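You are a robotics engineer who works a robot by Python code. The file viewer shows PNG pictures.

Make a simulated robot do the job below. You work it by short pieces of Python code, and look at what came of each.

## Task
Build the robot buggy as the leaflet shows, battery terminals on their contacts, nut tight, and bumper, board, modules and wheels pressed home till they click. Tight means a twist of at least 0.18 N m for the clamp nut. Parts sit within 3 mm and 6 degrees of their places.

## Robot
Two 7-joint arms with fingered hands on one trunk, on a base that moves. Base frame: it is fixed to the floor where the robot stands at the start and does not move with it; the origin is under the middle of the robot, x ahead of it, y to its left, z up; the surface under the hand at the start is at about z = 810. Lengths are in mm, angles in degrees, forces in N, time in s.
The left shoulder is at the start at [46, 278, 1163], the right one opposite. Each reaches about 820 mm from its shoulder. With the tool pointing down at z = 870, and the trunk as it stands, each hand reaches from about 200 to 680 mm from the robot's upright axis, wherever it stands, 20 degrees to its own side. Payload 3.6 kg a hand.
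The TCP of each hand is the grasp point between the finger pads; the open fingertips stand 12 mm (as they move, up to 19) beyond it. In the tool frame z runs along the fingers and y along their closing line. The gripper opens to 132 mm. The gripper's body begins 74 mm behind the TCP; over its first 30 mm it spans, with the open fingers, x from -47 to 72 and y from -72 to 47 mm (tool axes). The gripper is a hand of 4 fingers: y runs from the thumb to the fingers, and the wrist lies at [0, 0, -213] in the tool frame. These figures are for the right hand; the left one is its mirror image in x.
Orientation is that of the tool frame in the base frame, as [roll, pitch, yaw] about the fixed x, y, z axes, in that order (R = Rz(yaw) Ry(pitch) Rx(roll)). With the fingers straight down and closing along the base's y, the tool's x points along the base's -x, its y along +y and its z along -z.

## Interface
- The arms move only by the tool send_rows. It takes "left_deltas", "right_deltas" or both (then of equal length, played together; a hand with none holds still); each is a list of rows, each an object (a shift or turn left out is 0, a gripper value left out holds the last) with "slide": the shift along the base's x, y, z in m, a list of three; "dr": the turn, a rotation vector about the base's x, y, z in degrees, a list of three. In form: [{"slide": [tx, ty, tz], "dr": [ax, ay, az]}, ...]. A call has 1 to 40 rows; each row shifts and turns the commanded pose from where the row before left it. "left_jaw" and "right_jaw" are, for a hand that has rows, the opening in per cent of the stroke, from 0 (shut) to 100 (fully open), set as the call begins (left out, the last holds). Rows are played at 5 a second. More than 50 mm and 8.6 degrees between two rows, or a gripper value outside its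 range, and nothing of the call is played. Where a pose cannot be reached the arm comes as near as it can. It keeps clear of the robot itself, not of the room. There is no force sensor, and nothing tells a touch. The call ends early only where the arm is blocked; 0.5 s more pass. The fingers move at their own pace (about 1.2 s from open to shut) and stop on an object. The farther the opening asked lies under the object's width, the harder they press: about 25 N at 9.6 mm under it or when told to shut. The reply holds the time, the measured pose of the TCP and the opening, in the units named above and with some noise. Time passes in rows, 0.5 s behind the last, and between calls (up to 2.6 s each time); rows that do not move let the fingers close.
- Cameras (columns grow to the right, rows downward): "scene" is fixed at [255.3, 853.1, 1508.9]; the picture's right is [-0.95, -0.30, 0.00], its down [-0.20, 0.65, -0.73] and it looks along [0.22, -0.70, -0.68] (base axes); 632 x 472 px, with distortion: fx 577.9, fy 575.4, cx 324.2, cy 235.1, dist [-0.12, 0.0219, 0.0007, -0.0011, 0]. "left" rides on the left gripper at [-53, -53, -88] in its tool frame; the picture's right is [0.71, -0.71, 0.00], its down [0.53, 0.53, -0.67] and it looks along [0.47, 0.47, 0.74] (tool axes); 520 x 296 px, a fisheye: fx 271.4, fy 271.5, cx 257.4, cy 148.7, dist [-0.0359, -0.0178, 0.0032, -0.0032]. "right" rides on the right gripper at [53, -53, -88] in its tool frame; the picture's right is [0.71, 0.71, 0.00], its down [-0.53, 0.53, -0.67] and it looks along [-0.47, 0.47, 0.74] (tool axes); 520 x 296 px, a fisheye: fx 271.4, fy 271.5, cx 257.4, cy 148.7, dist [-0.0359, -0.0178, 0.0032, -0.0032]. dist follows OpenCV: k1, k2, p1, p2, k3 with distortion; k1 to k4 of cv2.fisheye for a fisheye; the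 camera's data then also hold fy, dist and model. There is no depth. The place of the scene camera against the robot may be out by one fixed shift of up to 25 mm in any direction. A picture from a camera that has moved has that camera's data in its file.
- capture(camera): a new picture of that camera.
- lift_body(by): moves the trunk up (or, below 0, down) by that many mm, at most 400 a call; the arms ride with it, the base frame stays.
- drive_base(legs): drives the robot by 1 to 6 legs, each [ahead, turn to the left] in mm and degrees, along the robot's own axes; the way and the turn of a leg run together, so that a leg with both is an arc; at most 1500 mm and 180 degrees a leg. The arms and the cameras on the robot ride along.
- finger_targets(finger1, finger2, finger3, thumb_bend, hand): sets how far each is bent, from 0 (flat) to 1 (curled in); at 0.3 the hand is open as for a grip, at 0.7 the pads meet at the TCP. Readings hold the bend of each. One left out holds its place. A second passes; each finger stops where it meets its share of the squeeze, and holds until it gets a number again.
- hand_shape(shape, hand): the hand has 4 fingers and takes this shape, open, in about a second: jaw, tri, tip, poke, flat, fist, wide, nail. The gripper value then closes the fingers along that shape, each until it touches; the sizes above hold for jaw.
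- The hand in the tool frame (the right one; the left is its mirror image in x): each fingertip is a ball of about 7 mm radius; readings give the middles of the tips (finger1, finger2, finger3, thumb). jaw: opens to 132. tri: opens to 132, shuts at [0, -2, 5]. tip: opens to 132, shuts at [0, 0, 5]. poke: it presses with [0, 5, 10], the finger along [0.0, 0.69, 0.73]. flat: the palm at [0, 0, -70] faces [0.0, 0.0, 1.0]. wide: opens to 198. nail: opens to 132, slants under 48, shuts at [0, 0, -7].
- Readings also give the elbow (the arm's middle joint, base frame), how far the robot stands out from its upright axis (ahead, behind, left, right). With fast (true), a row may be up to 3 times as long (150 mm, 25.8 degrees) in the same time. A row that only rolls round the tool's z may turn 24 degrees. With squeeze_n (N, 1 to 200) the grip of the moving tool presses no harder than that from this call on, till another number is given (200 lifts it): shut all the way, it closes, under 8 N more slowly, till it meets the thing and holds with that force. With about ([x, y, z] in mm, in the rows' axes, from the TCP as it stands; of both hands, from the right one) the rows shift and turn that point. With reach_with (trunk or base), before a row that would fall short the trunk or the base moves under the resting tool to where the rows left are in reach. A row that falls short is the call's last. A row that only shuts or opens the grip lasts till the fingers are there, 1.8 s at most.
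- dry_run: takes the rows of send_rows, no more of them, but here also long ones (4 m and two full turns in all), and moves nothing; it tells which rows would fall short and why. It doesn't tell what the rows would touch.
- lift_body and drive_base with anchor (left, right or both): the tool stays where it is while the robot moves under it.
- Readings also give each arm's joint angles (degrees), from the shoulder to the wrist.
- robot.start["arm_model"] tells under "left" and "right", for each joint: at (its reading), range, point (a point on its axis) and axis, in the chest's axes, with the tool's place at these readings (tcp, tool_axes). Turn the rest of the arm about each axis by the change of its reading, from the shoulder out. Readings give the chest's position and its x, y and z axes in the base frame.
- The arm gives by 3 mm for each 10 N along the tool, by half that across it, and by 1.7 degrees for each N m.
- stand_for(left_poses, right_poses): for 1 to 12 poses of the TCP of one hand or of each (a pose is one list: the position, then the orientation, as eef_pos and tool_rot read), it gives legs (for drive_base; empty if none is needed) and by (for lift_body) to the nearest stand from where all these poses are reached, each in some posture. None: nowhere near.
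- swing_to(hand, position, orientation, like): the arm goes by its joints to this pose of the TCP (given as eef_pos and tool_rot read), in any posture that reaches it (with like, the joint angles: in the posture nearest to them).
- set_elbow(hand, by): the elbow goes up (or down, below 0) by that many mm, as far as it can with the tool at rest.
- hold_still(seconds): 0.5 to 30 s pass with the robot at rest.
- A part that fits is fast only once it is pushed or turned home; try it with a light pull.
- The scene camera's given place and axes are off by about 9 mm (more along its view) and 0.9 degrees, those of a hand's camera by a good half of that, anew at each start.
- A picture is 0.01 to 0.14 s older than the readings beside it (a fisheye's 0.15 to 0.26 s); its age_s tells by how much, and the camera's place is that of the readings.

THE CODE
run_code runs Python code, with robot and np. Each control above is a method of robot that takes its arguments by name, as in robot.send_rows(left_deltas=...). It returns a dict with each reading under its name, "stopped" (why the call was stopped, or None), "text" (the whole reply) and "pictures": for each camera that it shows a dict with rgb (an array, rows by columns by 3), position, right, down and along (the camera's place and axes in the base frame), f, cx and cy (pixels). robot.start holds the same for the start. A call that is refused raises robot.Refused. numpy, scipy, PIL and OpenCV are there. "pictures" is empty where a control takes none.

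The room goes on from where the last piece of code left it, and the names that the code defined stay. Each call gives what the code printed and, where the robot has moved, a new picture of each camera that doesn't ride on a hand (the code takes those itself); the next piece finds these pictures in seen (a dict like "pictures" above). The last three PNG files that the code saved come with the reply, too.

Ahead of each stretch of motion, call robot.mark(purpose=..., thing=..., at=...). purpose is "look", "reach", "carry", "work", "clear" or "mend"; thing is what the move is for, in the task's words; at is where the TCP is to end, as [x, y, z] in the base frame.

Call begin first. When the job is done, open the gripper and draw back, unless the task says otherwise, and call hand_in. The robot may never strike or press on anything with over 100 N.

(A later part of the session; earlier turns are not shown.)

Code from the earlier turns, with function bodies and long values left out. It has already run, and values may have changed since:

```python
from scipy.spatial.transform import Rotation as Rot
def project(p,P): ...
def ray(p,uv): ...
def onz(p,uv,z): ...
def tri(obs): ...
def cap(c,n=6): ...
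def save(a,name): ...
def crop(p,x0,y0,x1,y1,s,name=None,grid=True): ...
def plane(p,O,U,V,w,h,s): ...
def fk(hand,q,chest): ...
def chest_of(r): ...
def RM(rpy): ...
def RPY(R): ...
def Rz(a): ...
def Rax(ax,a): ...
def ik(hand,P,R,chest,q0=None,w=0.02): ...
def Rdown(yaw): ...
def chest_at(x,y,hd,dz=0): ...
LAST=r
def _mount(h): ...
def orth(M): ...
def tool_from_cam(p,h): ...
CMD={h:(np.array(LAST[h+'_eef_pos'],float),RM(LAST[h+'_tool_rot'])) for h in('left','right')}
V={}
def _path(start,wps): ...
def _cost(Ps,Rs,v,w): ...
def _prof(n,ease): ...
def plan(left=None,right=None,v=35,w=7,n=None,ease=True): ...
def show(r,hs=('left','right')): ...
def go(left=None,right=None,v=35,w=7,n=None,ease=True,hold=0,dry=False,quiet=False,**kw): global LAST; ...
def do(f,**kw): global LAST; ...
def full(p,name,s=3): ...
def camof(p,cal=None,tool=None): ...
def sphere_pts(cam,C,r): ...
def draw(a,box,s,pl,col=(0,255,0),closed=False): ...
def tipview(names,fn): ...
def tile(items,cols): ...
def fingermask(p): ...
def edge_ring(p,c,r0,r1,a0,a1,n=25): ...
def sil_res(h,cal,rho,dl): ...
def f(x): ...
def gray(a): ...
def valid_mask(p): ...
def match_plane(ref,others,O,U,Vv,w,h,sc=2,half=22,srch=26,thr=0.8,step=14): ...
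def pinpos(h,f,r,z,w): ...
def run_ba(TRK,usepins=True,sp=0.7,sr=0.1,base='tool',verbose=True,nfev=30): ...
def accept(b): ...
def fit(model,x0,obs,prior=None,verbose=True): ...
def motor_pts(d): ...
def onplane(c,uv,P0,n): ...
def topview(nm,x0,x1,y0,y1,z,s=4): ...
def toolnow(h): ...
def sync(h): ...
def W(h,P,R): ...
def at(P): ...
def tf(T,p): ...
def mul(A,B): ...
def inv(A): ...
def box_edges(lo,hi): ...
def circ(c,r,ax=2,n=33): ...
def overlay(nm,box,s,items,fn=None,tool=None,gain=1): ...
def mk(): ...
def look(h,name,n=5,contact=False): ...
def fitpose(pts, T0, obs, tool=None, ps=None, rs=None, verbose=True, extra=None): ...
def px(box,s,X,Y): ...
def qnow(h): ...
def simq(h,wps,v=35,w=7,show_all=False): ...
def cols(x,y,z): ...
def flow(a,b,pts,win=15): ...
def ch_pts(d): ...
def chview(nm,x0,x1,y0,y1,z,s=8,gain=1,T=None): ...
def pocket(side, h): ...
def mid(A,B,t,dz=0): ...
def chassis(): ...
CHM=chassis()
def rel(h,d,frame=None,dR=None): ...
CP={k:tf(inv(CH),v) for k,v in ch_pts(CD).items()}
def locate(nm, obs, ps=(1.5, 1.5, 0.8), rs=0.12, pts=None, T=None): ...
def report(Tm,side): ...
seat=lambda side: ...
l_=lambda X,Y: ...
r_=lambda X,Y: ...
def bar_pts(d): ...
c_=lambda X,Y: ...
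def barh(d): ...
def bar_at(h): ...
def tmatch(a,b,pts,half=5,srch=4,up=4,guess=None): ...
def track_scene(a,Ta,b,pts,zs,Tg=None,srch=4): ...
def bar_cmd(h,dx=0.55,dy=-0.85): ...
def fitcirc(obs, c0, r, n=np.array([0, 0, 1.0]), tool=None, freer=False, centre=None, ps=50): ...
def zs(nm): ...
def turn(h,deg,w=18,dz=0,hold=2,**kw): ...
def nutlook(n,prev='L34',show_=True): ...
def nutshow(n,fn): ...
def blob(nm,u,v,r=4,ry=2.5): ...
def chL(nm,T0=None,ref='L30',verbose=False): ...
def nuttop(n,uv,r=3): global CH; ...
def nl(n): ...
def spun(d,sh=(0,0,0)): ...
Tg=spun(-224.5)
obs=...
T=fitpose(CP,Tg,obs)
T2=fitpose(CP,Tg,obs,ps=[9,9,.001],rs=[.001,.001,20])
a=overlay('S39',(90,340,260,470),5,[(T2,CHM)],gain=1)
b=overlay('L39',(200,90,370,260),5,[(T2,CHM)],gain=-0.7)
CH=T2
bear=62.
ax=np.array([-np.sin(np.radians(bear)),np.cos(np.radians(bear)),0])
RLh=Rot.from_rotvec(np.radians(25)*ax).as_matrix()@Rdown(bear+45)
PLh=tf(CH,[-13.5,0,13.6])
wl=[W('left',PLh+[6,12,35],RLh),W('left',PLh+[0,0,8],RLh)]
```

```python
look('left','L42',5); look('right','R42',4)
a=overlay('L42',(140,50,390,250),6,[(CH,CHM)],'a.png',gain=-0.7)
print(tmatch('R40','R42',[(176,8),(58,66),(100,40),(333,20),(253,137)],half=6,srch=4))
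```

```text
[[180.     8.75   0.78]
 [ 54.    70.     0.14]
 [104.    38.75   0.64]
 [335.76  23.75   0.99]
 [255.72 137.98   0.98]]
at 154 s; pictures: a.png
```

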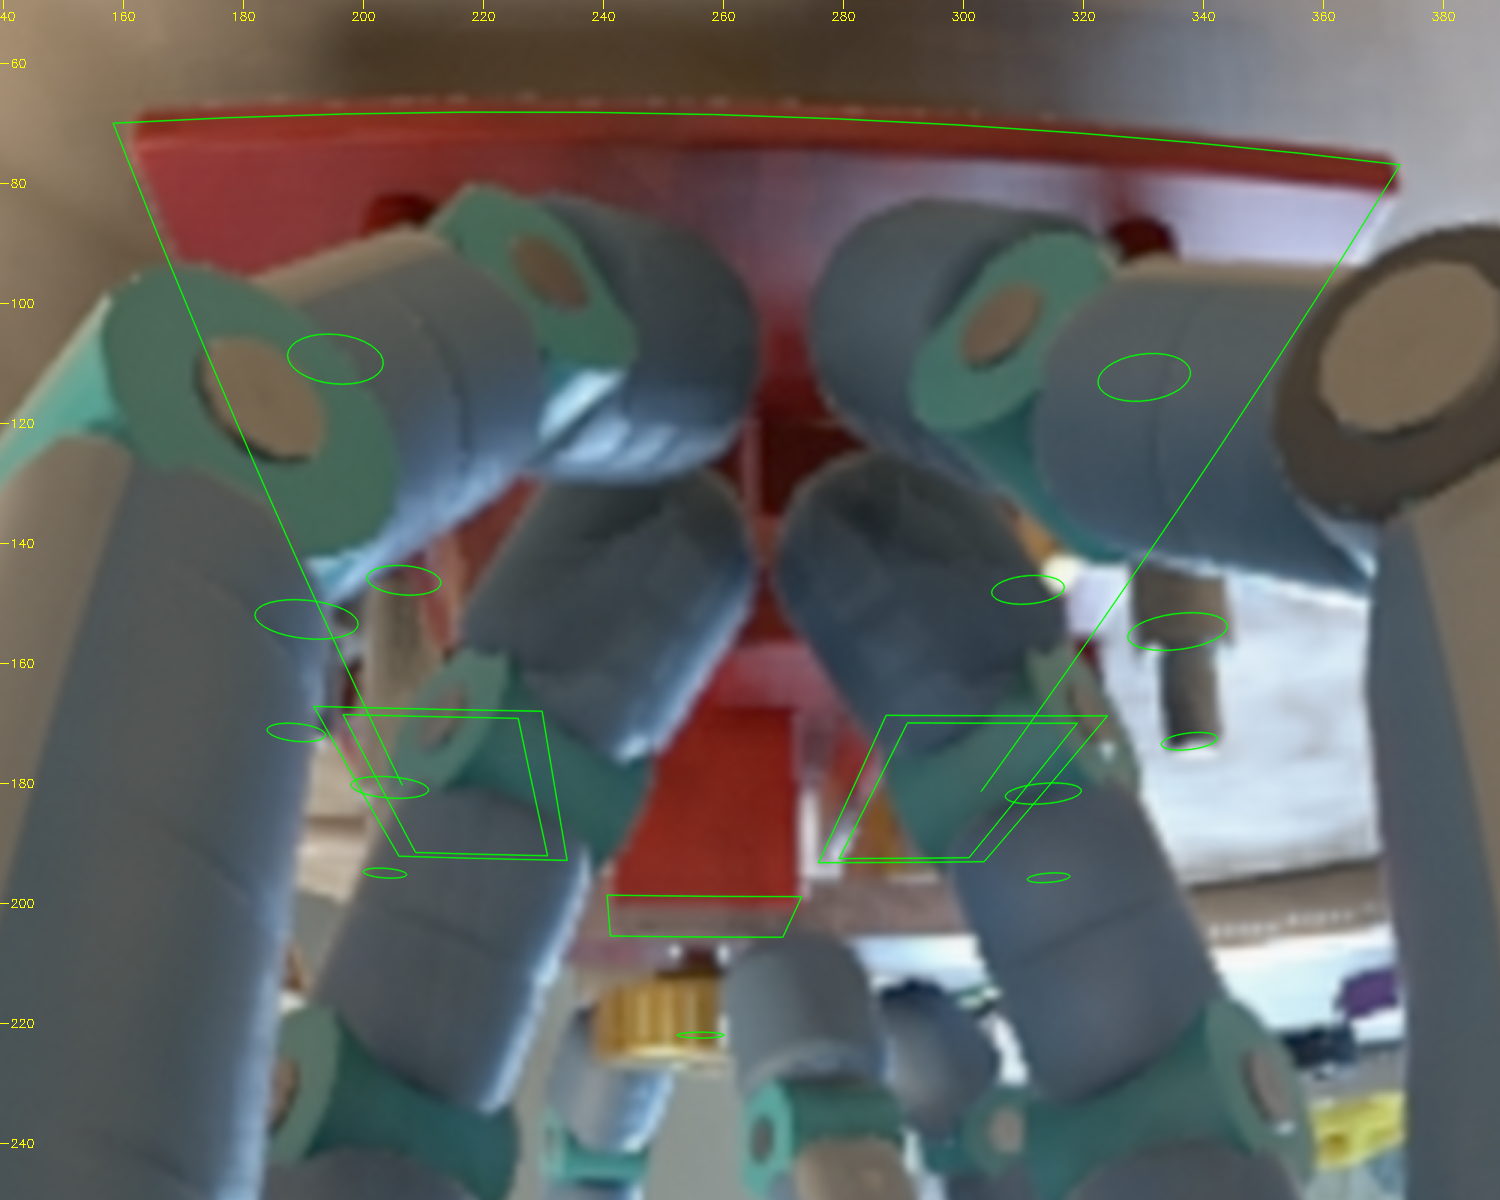

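```python
robot.mark(purpose='work',thing='chassis',at=at(PLh))
go(left=[W('left',PLh+[0,0,-2.5],RLh)],v=3,hold=3)
look('left','L43',5); look('right','R43',4); print(zs('L42'),zs('L43'),LAST['left_fingertips'])
a=overlay('L43',(140,50,390,250),4,[(CH,CHM)],gain=-0.7); b=overlay('R43',(140,0,360,200),4,[(CH,CHM)],gain=-0.7); save(tile([a,b],2)[:,:1900],'a.png')
print(tmatch('R42','R43',[(335.8,23.8),(255.7,138),(272,30)],half=6,srch=6))
```

```text
left: pos [602.5 576.8 842.6] err [ 0.31 -0.61  7.22] rot err [-0.25  0.06  0.24] open 0.0 bend [0.7, 0.7, 0.7, 0.7] q [69.2, 35.4, -63.7, 52.6, -78.2, 86.8, 34.7]
[844.88  -0.25  -0.84   2.25   0.81  -0.51   2.32  -0.2    0.09   0.16] [835.38   0.96   0.23   6.5    0.31  -0.61   7.22  -0.24   0.08   0.29] [[-4.9, 0.2, 6.2], [0.3, 4.5, 5.9], [5.5, 0.6, 5.7], [-0.4, -5.5, 4.6]]
[[335.27  23.77   1.  ]
 [255.06 137.44   0.99]
 [271.72  29.04   0.97]]
at 156 s; pictures: scene, a.png
```

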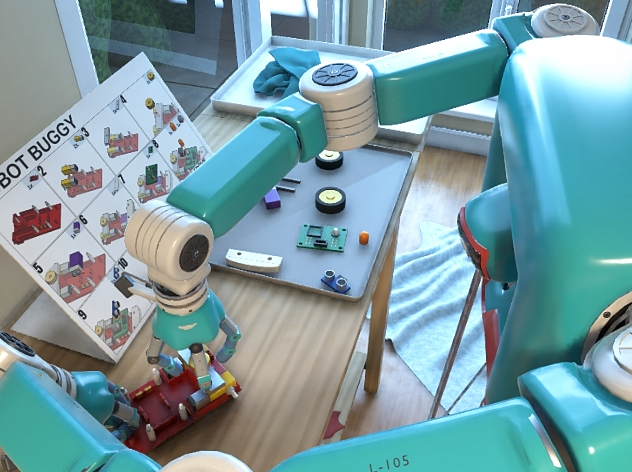

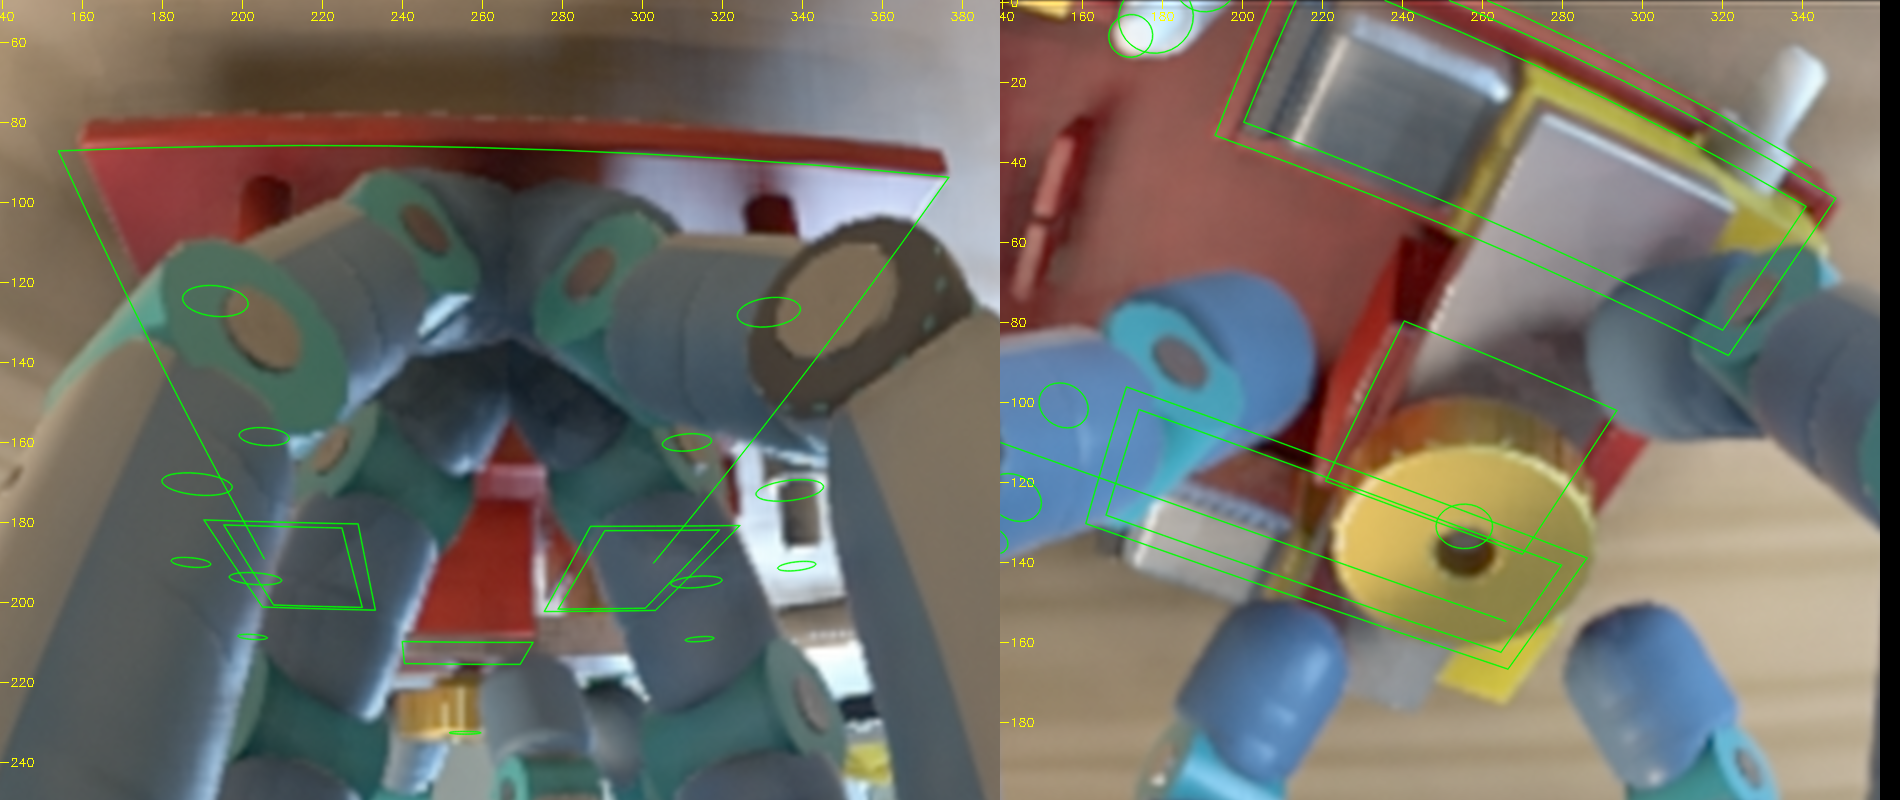

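```python
robot.mark(purpose='work',thing='clamp nut',at=[543,479,869])
NC=np.array([542.9,477.8]); NK=[43]
def chk(tag):
    n=NK[0]=NK[0]+1; look('right','R%d'%n,2); look('left','L%d'%n,3); z=zs('R%d'%n)
    rd=np.degrees(Rot.from_matrix(V['R%d'%n]['read'][1]@CMD['right'][1].T).as_rotvec())[2]
    m=tmatch('L43','L%d'%n,[(162,84),(374,92),(340,186),(273,200)],half=5,srch=5)
    print(tag,n,'yaw',round(RPY(CMD['right'][1])[2]+180,0),'z',z[0],'dz',z[3],z[6],'lag',z[-1],round(rd,2),'open',LAST['right_opening'],'ch',(m[:,:2]-np.array([(162,84),(374,92),(340,186),(273,200)])).round(1).tolist(),'Lerr',(np.array(LAST['left_eef_pos'])-CMD['left'][0]).round(1))
    return (z[-1]+rd)/2
def stroke(zg,segs,press=2):
    go(right=[(np.r_[NC,zg],CMD['right'][1])],n=1,quiet=True) if np.linalg.norm(CMD['right'][0]-np.r_[NC,zg])>0.05 else None
    go(right=[rel('right',[0,0,0])],n=1,hold=1,right_jaw=0,quiet=True)
    go(right=[rel('right',[0,0,-press])],n=1,quiet=True)
    tot=0
    for s in segs:
        turn('right',-s,w=20,hold=1,quiet=True); tot+=s
        if chk('turn')>0.55: print('lag!'); break
    return tot
def unwind(deg,zg):
    P,R=CMD['right']
    go(right=[(np.r_[NC,zg],R)],n=3,right_jaw=33,quiet=True); turn('right',deg,w=22,hold=0,quiet=True)
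tot=stroke(870.5,[112,113])
a=overlay('L%d'%NK[0],(200,150,320,260),7,[],gain=-0.7); b=overlay('R%d'%NK[0],(150,50,360,210),4,[],gain=-0.7); save(tile([a,b],2),'a.png')
```

```text
turn 44 yaw 18.0 z 868.5 dz 0.85 1.3 lag 0.34 0.3 open 23.6 ch [[-0.1, -1.1], [-0.5, 1.2], [-1.3, 0.3], [-3.4, 0.0]] Lerr [-0.1 -0.6  5.9]
turn 45 yaw 265.0 z 868.5 dz 0.06 1.0 lag 0.0 -0.1 open 23.4 ch [[-0.1, -1.1], [-0.7, 1.3], [-1.4, 0.3], [-4.4, 0.5]] Lerr [ 0.1 -0.5  5.9]
at 164 s; pictures: scene, a.png
```

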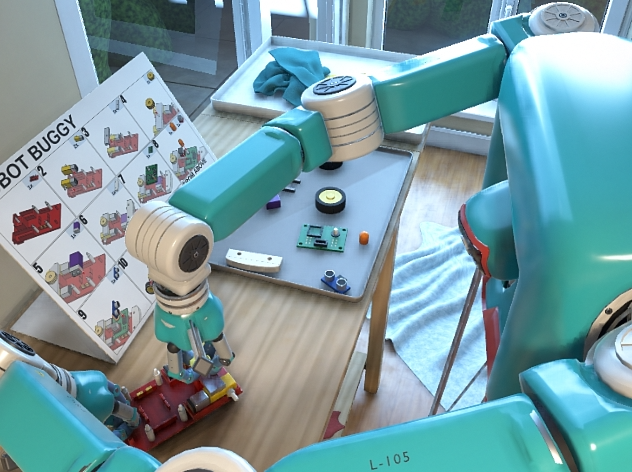

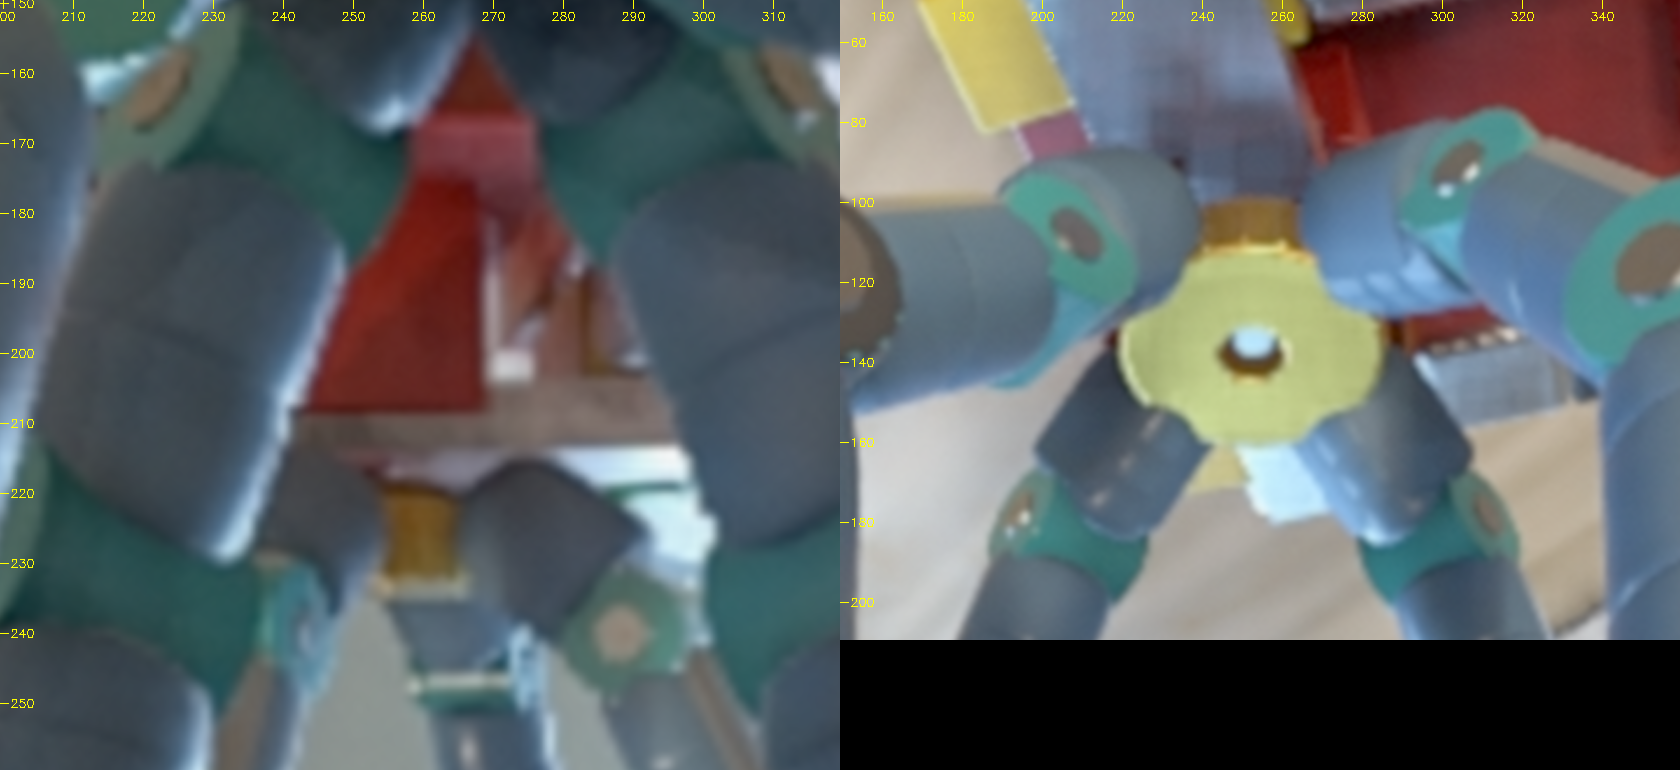

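```python
unwind(225,870.0); chk('open')
n=NK[0]
a=overlay('L43',(225,195,295,245),12,[],gain=-0.7); b=overlay('L%d'%n,(225,195,295,245),12,[],gain=-0.7)
c=overlay('R43',(205,90,305,170),8,[],gain=-0.7); d=overlay('R%d'%n,(205,90,305,170),8,[],gain=-0.7); save(tile([a,b,c,d],2),'a.png')
```

```text
open 46 yaw 130.0 z 870.0 dz 0.17 0.8 lag 0.13 0.1 open 44.4 ch [[-0.3, -1.7], [-0.7, 1.5], [-1.7, 0.5], [-5.0, 0.2]] Lerr [ 0.  -0.6  5.9]
at 168 s; pictures: scene, a.png
```

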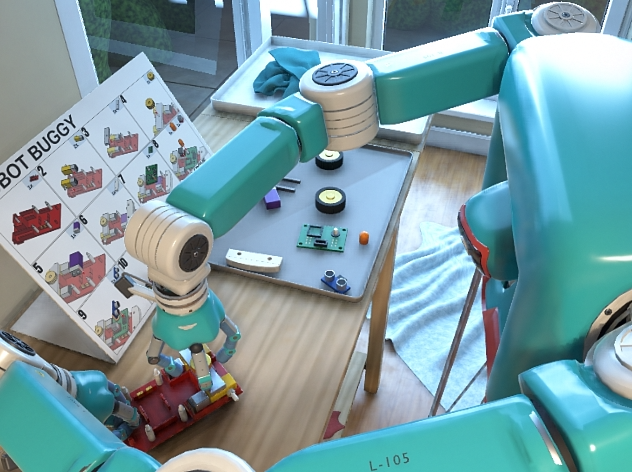

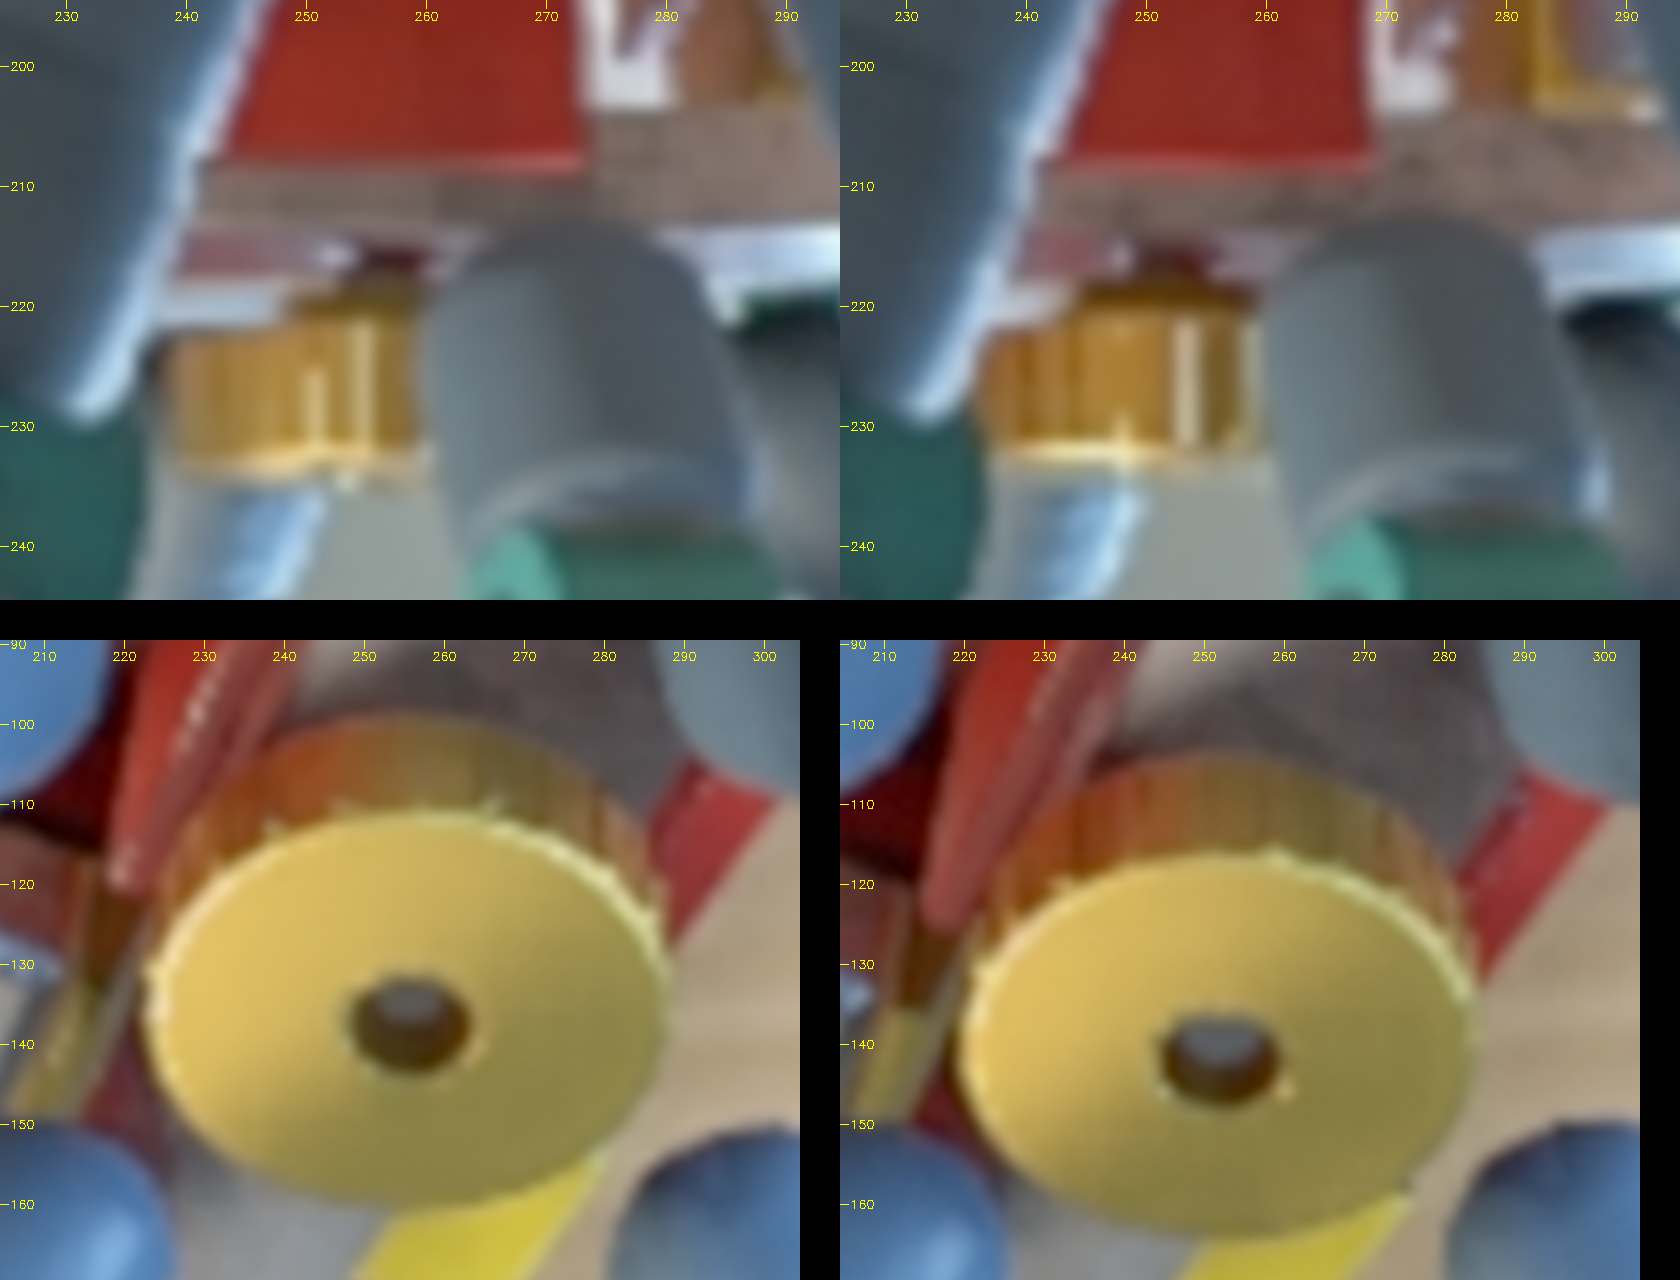

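```python
NC=np.array([542.2,478.0])
tot=stroke(870.0,[225]); unwind(tot,869.4)
tot=stroke(869.4,[112,113]); unwind(tot,868.9); chk('open')
n=NK[0]
def nutcmp(a_,b_):
    a=overlay('L%d'%a_,(225,195,295,245),12,[],gain=-0.7); b=overlay('L%d'%b_,(225,195,295,245),12,[],gain=-0.7)
    c=overlay('R%d'%a_,(205,95,305,170),8,[],gain=-0.7); d=overlay('R%d'%b_,(205,95,305,170),8,[],gain=-0.7); save(tile([a,b,c,d],2),'a.png')
nutcmp(46,n)
```

```text
turn 47 yaw 265.0 z 868.0 dz 1.21 1.9 lag -0.14 -0.2 open 20.1 ch [[-0.5, -1.1], [-0.3, 1.2], [-1.3, 0.4], [-4.4, 0.8]] Lerr [ 0.2 -0.8  5.7]
turn 48 yaw 18.0 z 867.4 dz 0.86 0.8 lag 0.07 0.1 open 21.9 ch [[-0.5, -1.1], [-0.2, 0.8], [-0.9, 0.6], [-3.4, 1.2]] Lerr [ 0.  -0.7  5.7]
turn 49 yaw 265.0 z 867.4 dz 0.1 0.4 lag 0.23 0.1 open 21.8 ch [[-0.4, -1.0], [0.1, 0.8], [-0.6, 0.4], [-2.5, 0.4]] Lerr [ 0.  -0.8  5.7]
open 50 yaw 130.0 z 868.9 dz -0.39 1.1 lag 0.38 0.5 open 43.9 ch [[-0.5, -1.0], [0.0, 0.8], [-0.8, 0.4], [-2.6, 0.3]] Lerr [ 0.  -0.8  5.7]
at 190 s; pictures: scene, a.png
```

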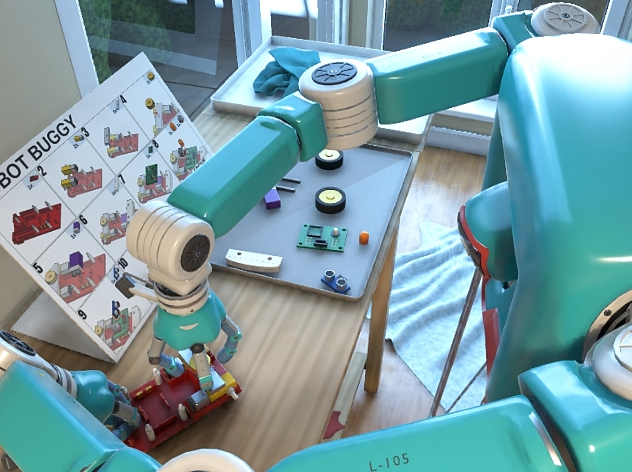

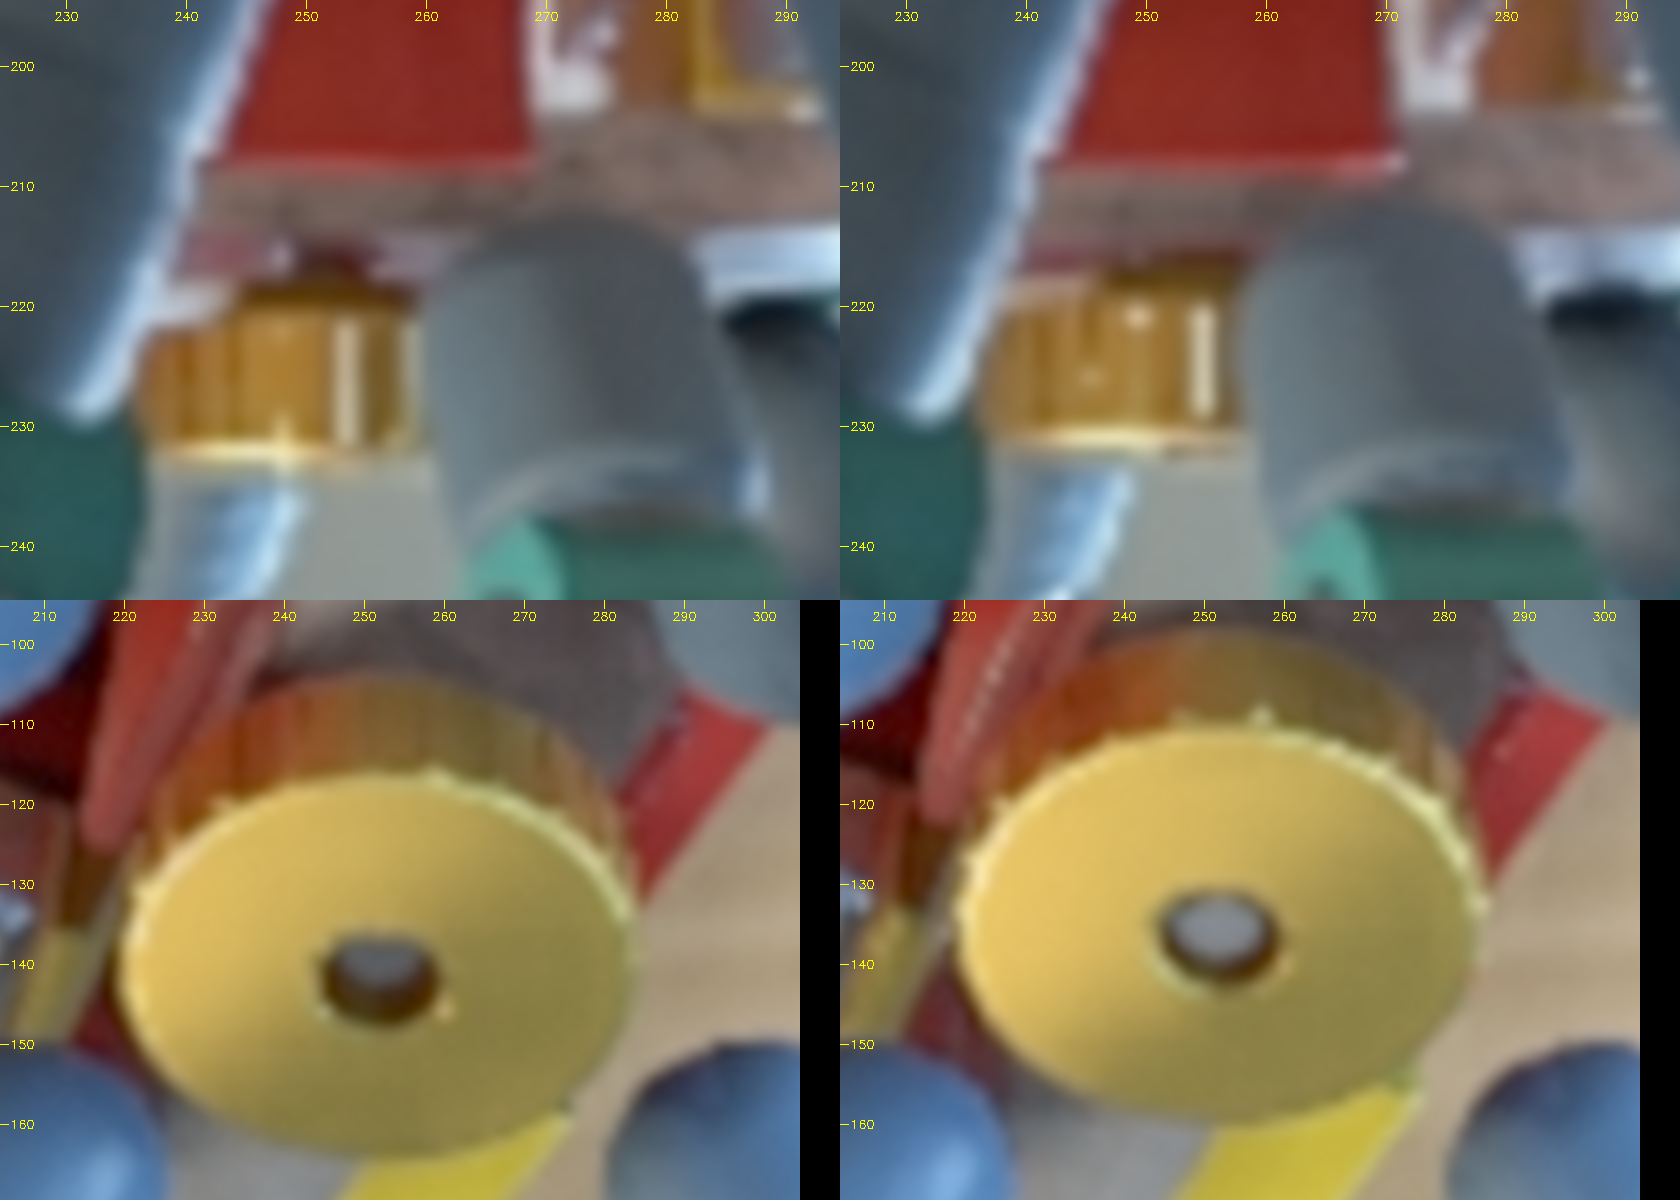

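```python
tot=stroke(868.9,[75,75,75],press=1.7)
n=NK[0]
save(tile([overlay('R%d'%k,(205,85,305,170),6,[],gain=-0.7) for k in range(51,n+1)]+[overlay('L%d'%k,(225,195,295,245),8.5,[],gain=-0.7) for k in range(51,n+1)],n-50),'a.png')
```

```text
turn 51 yaw 55.0 z 867.2 dz 1.11 3.0 lag -0.01 -0.0 open 19.7 ch [[-0.4, -1.2], [-0.0, 1.1], [-1.0, 0.6], [-3.3, 0.4]] Lerr [-0.1 -1.   5.7]
turn 52 yaw 340.0 z 867.2 dz 1.46 2.8 lag 0.3 0.3 open 19.6 ch [[-0.4, -1.1], [-0.0, 1.0], [-0.9, 0.4], [-3.4, 0.3]] Lerr [-0.1 -1.   5.7]
turn 53 yaw 265.0 z 867.2 dz 1.22 2.7 lag -0.05 -0.1 open 19.7 ch [[-0.3, -1.3], [-0.0, 1.1], [-1.1, 0.6], [-3.6, 0.8]] Lerr [ 0.  -1.   5.7]
at 198 s; pictures: scene, a.png
```

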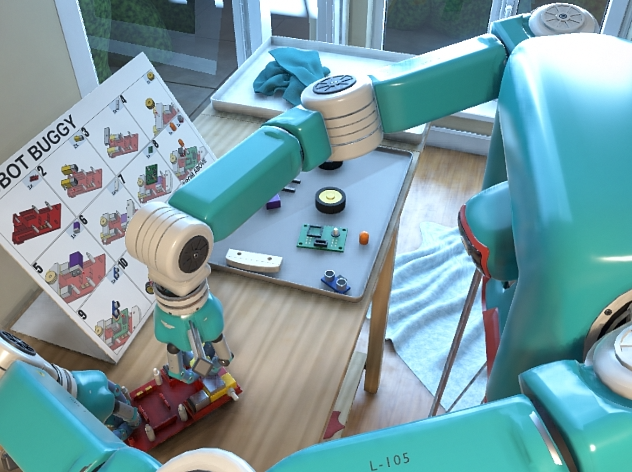

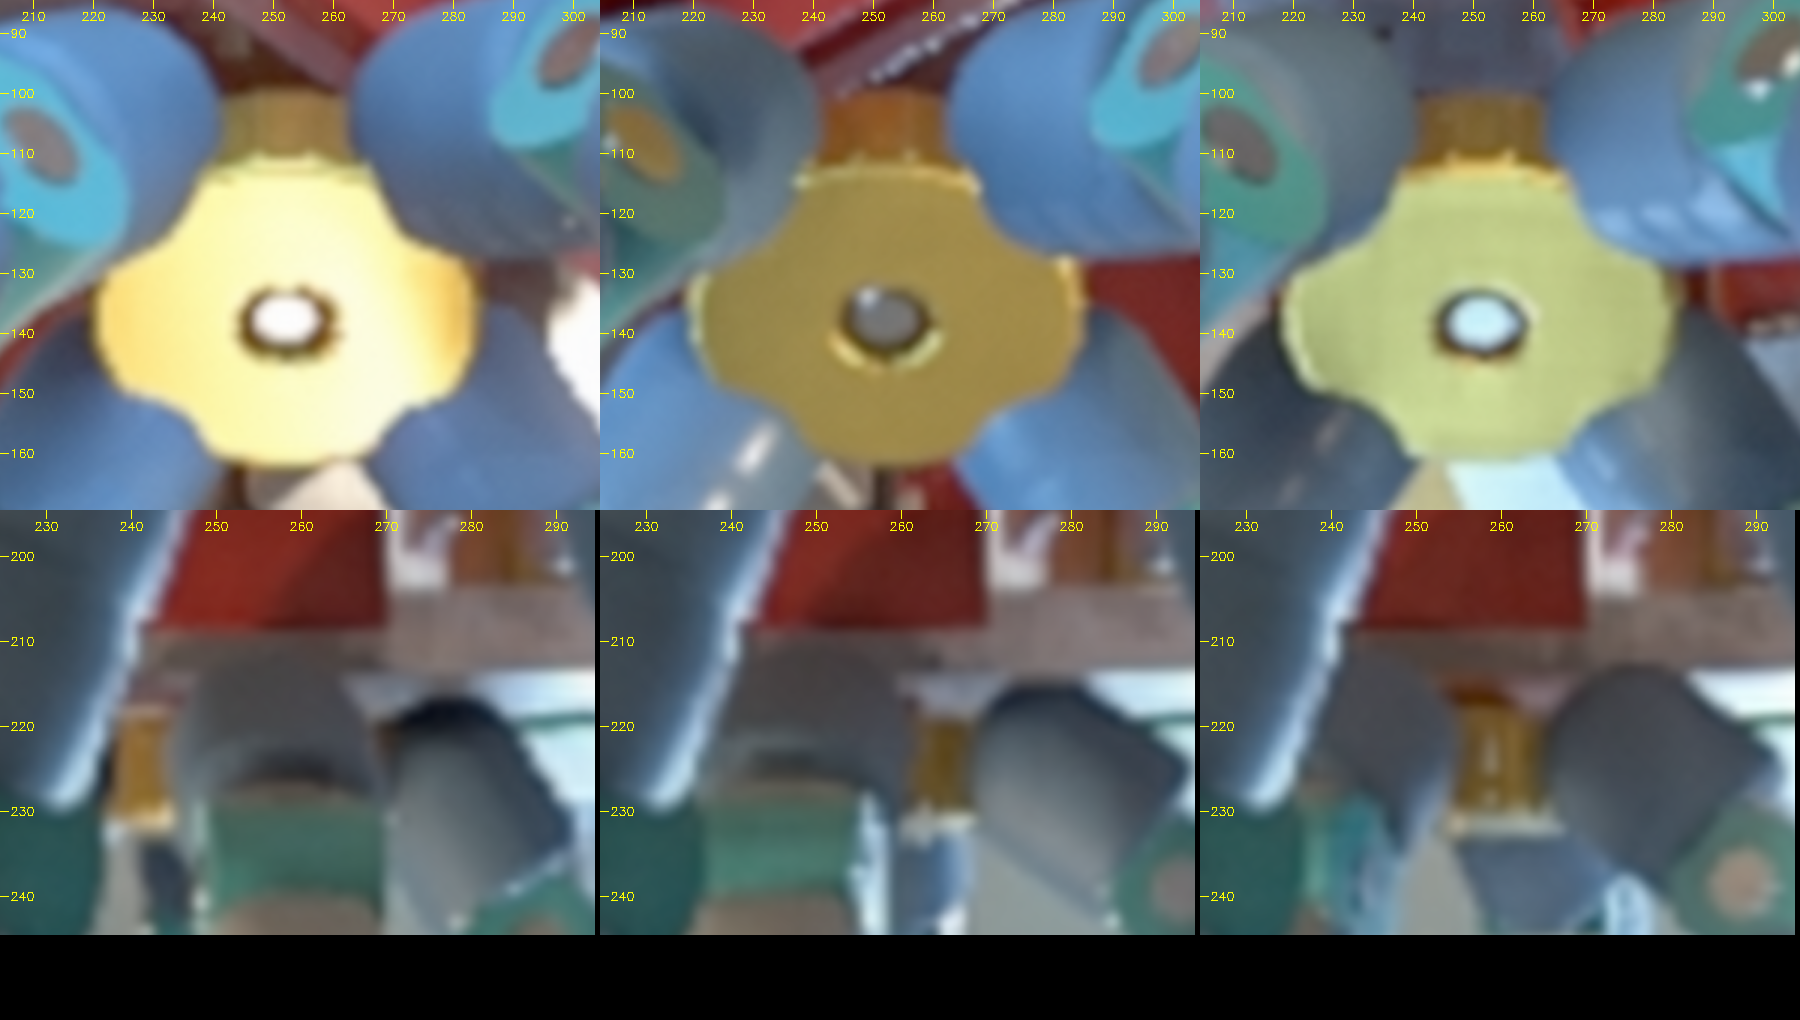

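```python
unwind(tot,869.6)
n0=NK[0]+1
tot=stroke(869.6,[75,75,75],press=1.5)
n=NK[0]
def strip(ks): save(tile([overlay('R%d'%k,(205,85,305,170),6,[],gain=-0.7) for k in ks]+[overlay('L%d'%k,(225,195,295,245),8.5,[],gain=-0.7) for k in ks],len(ks)),'a.png')
strip(range(n0,n+1))
```

```text
turn 54 yaw 55.0 z 868.1 dz 0.56 1.4 lag 0.1 0.2 open 19.5 ch [[-0.5, -1.4], [0.1, 1.0], [-0.9, 0.8], [-3.3, 1.3]] Lerr [ 0.  -0.9  5.7]
turn 55 yaw 340.0 z 868.1 dz 0.32 1.1 lag 0.1 0.1 open 19.6 ch [[-0.5, -1.3], [-0.3, 0.7], [-1.0, 0.1], [-4.8, 1.3]] Lerr [ 0.3 -0.9  5.7]
turn 56 yaw 265.0 z 868.1 dz 0.32 3.2 lag 1.29 1.4 open 19.9 ch [[5.0, -4.0], [4.3, 1.5], [3.6, -1.5], [-5.0, 5.0]] Lerr [ 0.8 -3.2  7.1]
lag!
at 211 s; pictures: scene, a.png
```

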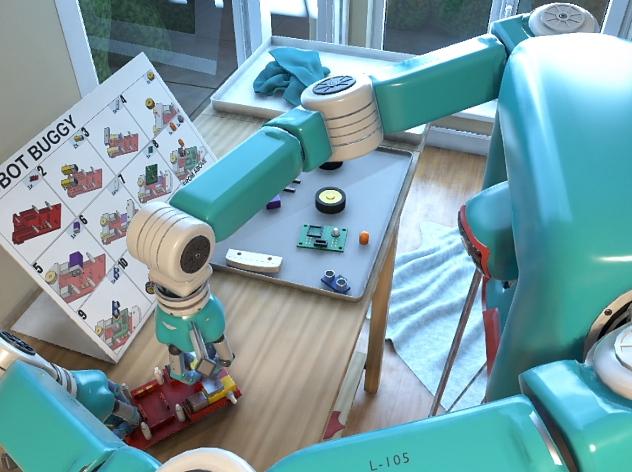

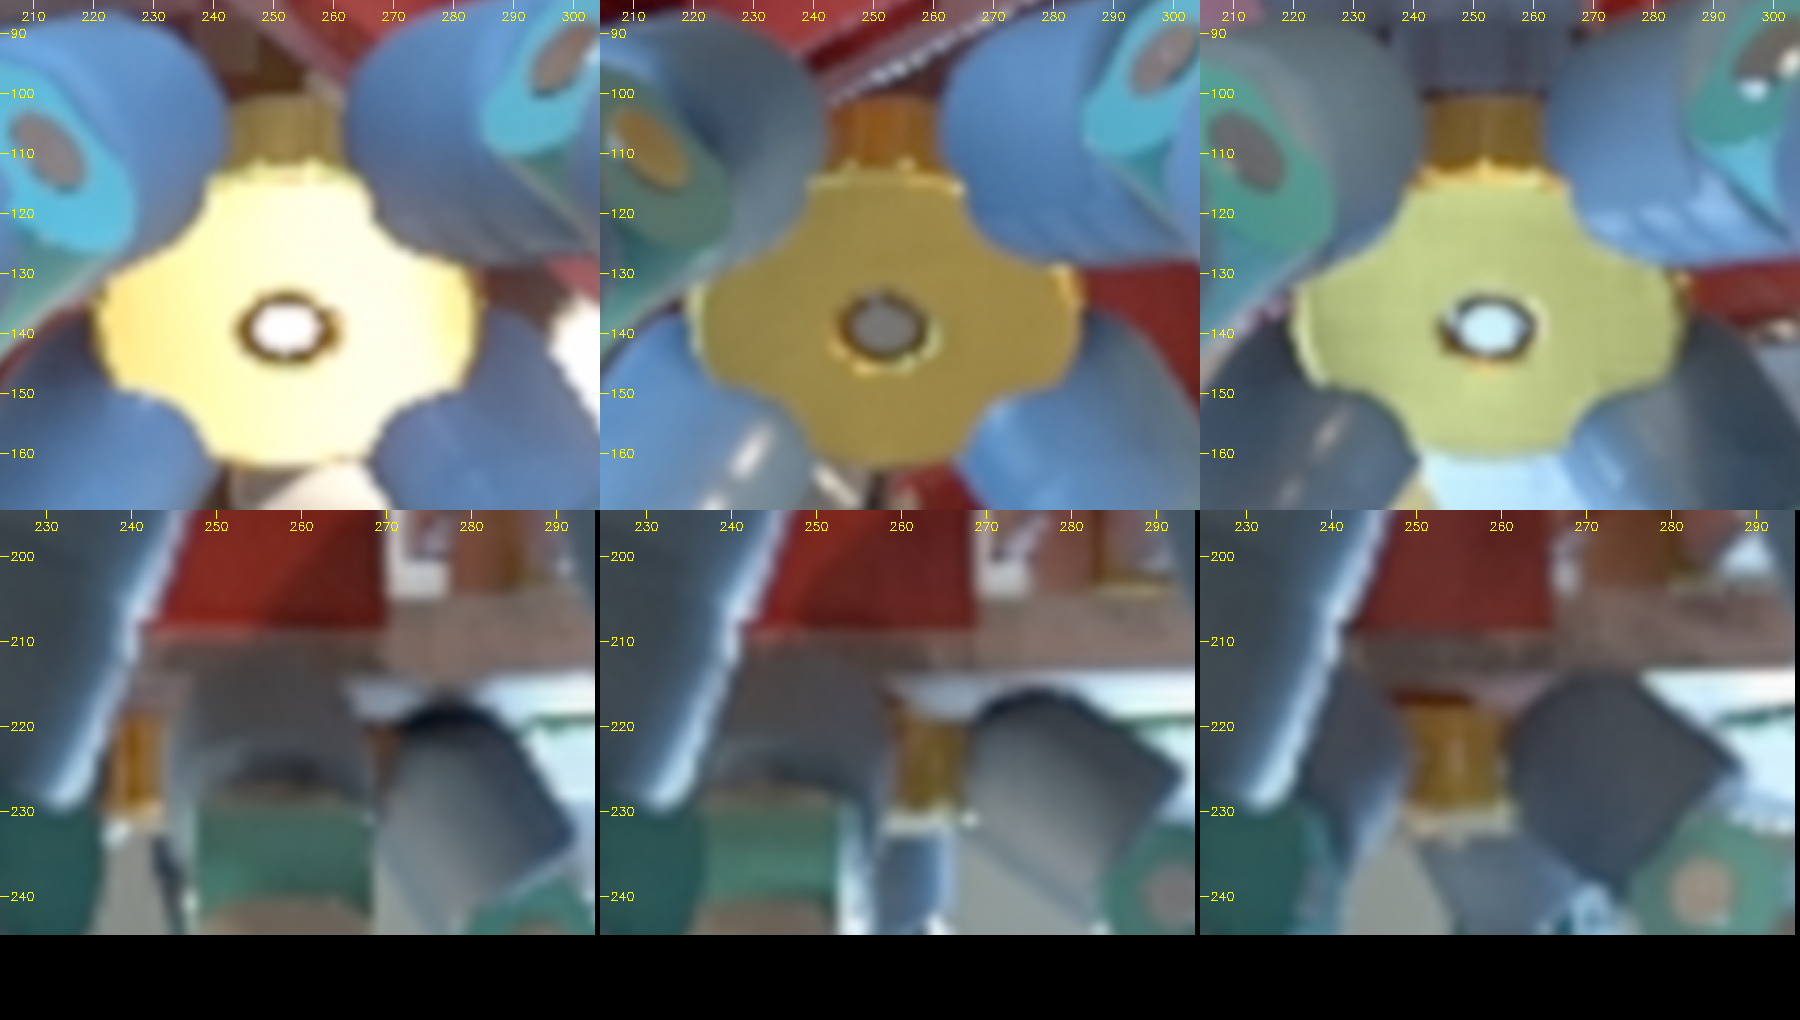

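```python
robot.mark(purpose='clear',thing='chassis',at=[600,645,912])
P,R=CMD['right']
go(right=[(P+[0,0,1.5],Rz(2.5)@R)],n=2,quiet=True)
go(left=[W('left',PLh+[0,0,8],RLh),W('left',PLh+[2,12,42],RLh)],v=14,quiet=True)
go(left=[W('left',[600,645,912],Rdown(115))],v=18,w=6,left_jaw=100,hold=3)
look('left','L57',5); look('right','R57',4); look('scene','S57',4); print(zs('R57'))
a=overlay('S57',(90,340,260,470),5,[(CH,CHM)],gain=1)
b=overlay('L57',(200,90,370,260),5,[(CH,CHM)],gain=-0.7)
save(tile([a,b],2),'a.png')
```

```text
left: pos [601.7 644.5 913.7] err [ 1.1 -0.5  2.5] rot err [-0.18  0.14 -0.1 ] open 131.8 bend [0.3, 0.3, 0.3, 0.3] q [76.4, 49.4, -69.5, 77.0, -92.5, 87.2, 58.3]
[869.6    1.41   1.19   0.99   0.6    0.3    0.4    0.29   0.03   0.23]
at 216 s; pictures: scene, a.png
```

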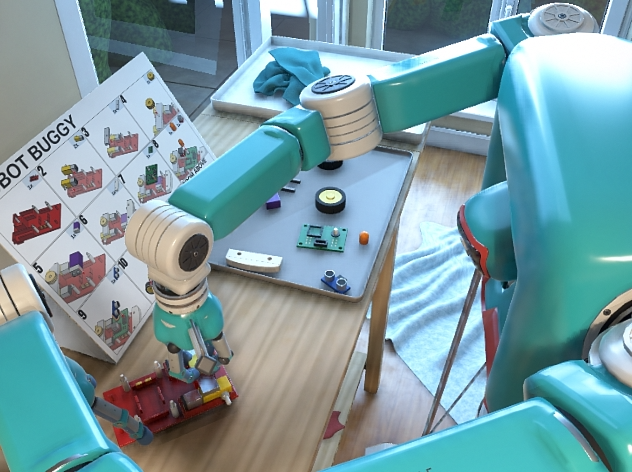

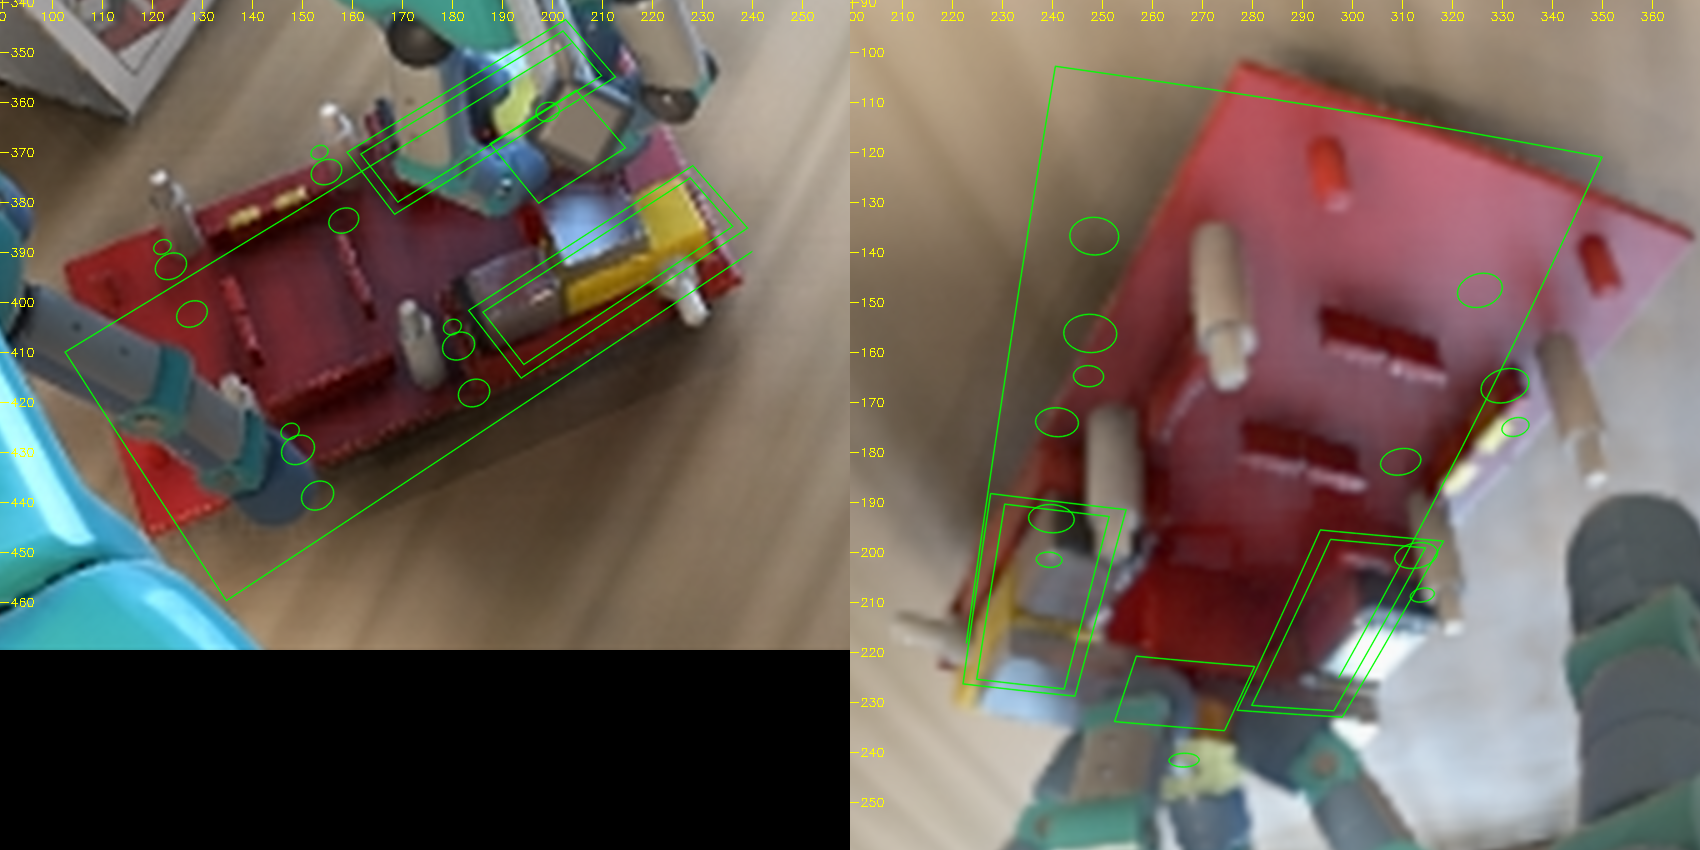

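```python
st=tf(CH,CP['stud'])
obs=[('L57','pFL',(278,102.3)),('L57','pFR',(368.5,136.5)),('L57','FR',(349,185.5)),('L57','RR',(320.3,215)),('L57','FL',(275.3,165.3)),('S57','FR',(121.3,375)),('S57','RL',(171.3,400.7)),('S57','RR',(155.5,361.7)),('S57','pFL',(118.8,447)),('S57','pFR',(102.7,393))]
CH57=fitpose(CP,spun(-10),obs,ps=[9,9,.001],rs=[.001,.001,20]); print(CH57[0],RPY(CH57[1]),tf(CH57,CP['stud']))
ang=290-RPY(CH57[1])[2]; print(ang)
P,R=CMD['right']; simq('right',[(P,Rz(ang*k/4)@R) for k in(1,2,3,4)],w=12)
```

```text
d [ 2.55 -3.16  0.    0.    0.   -1.63] +- [0.31 0.33 0.   0.   0.   0.33]
res [('pFL', [-0.5, -0.4]), ('pFR', [1.0, 0.4]), ('FR', [-0.2, -0.6]), ('RR', [0.3, -0.4]), ('FL', [0.3, -0.8]), ('FR', [0.6, 0.2]), ('RL', [0.6, 0.3]), ('RR', [0.0, -0.0]), ('pFL', [1.7, -0.5]), ('pFR', [-0.0, -1.0])]
[629.12 572.94 825.08] [ 0.   -0.   47.84] [543.38 478.25 866.28]
242.15745118915004
right end q [  88.   -3.  -75.   48.   83.  -84. -164.] worst 0.0 min [  84.   -4.  -75.   48.   73.  -88. -164.] max [ 88.  -3. -66.  48.  83. -84.  73.] elbow [ 445.  207. 1117.]
at 216 s; pictures: none, as the robot has not moved
```

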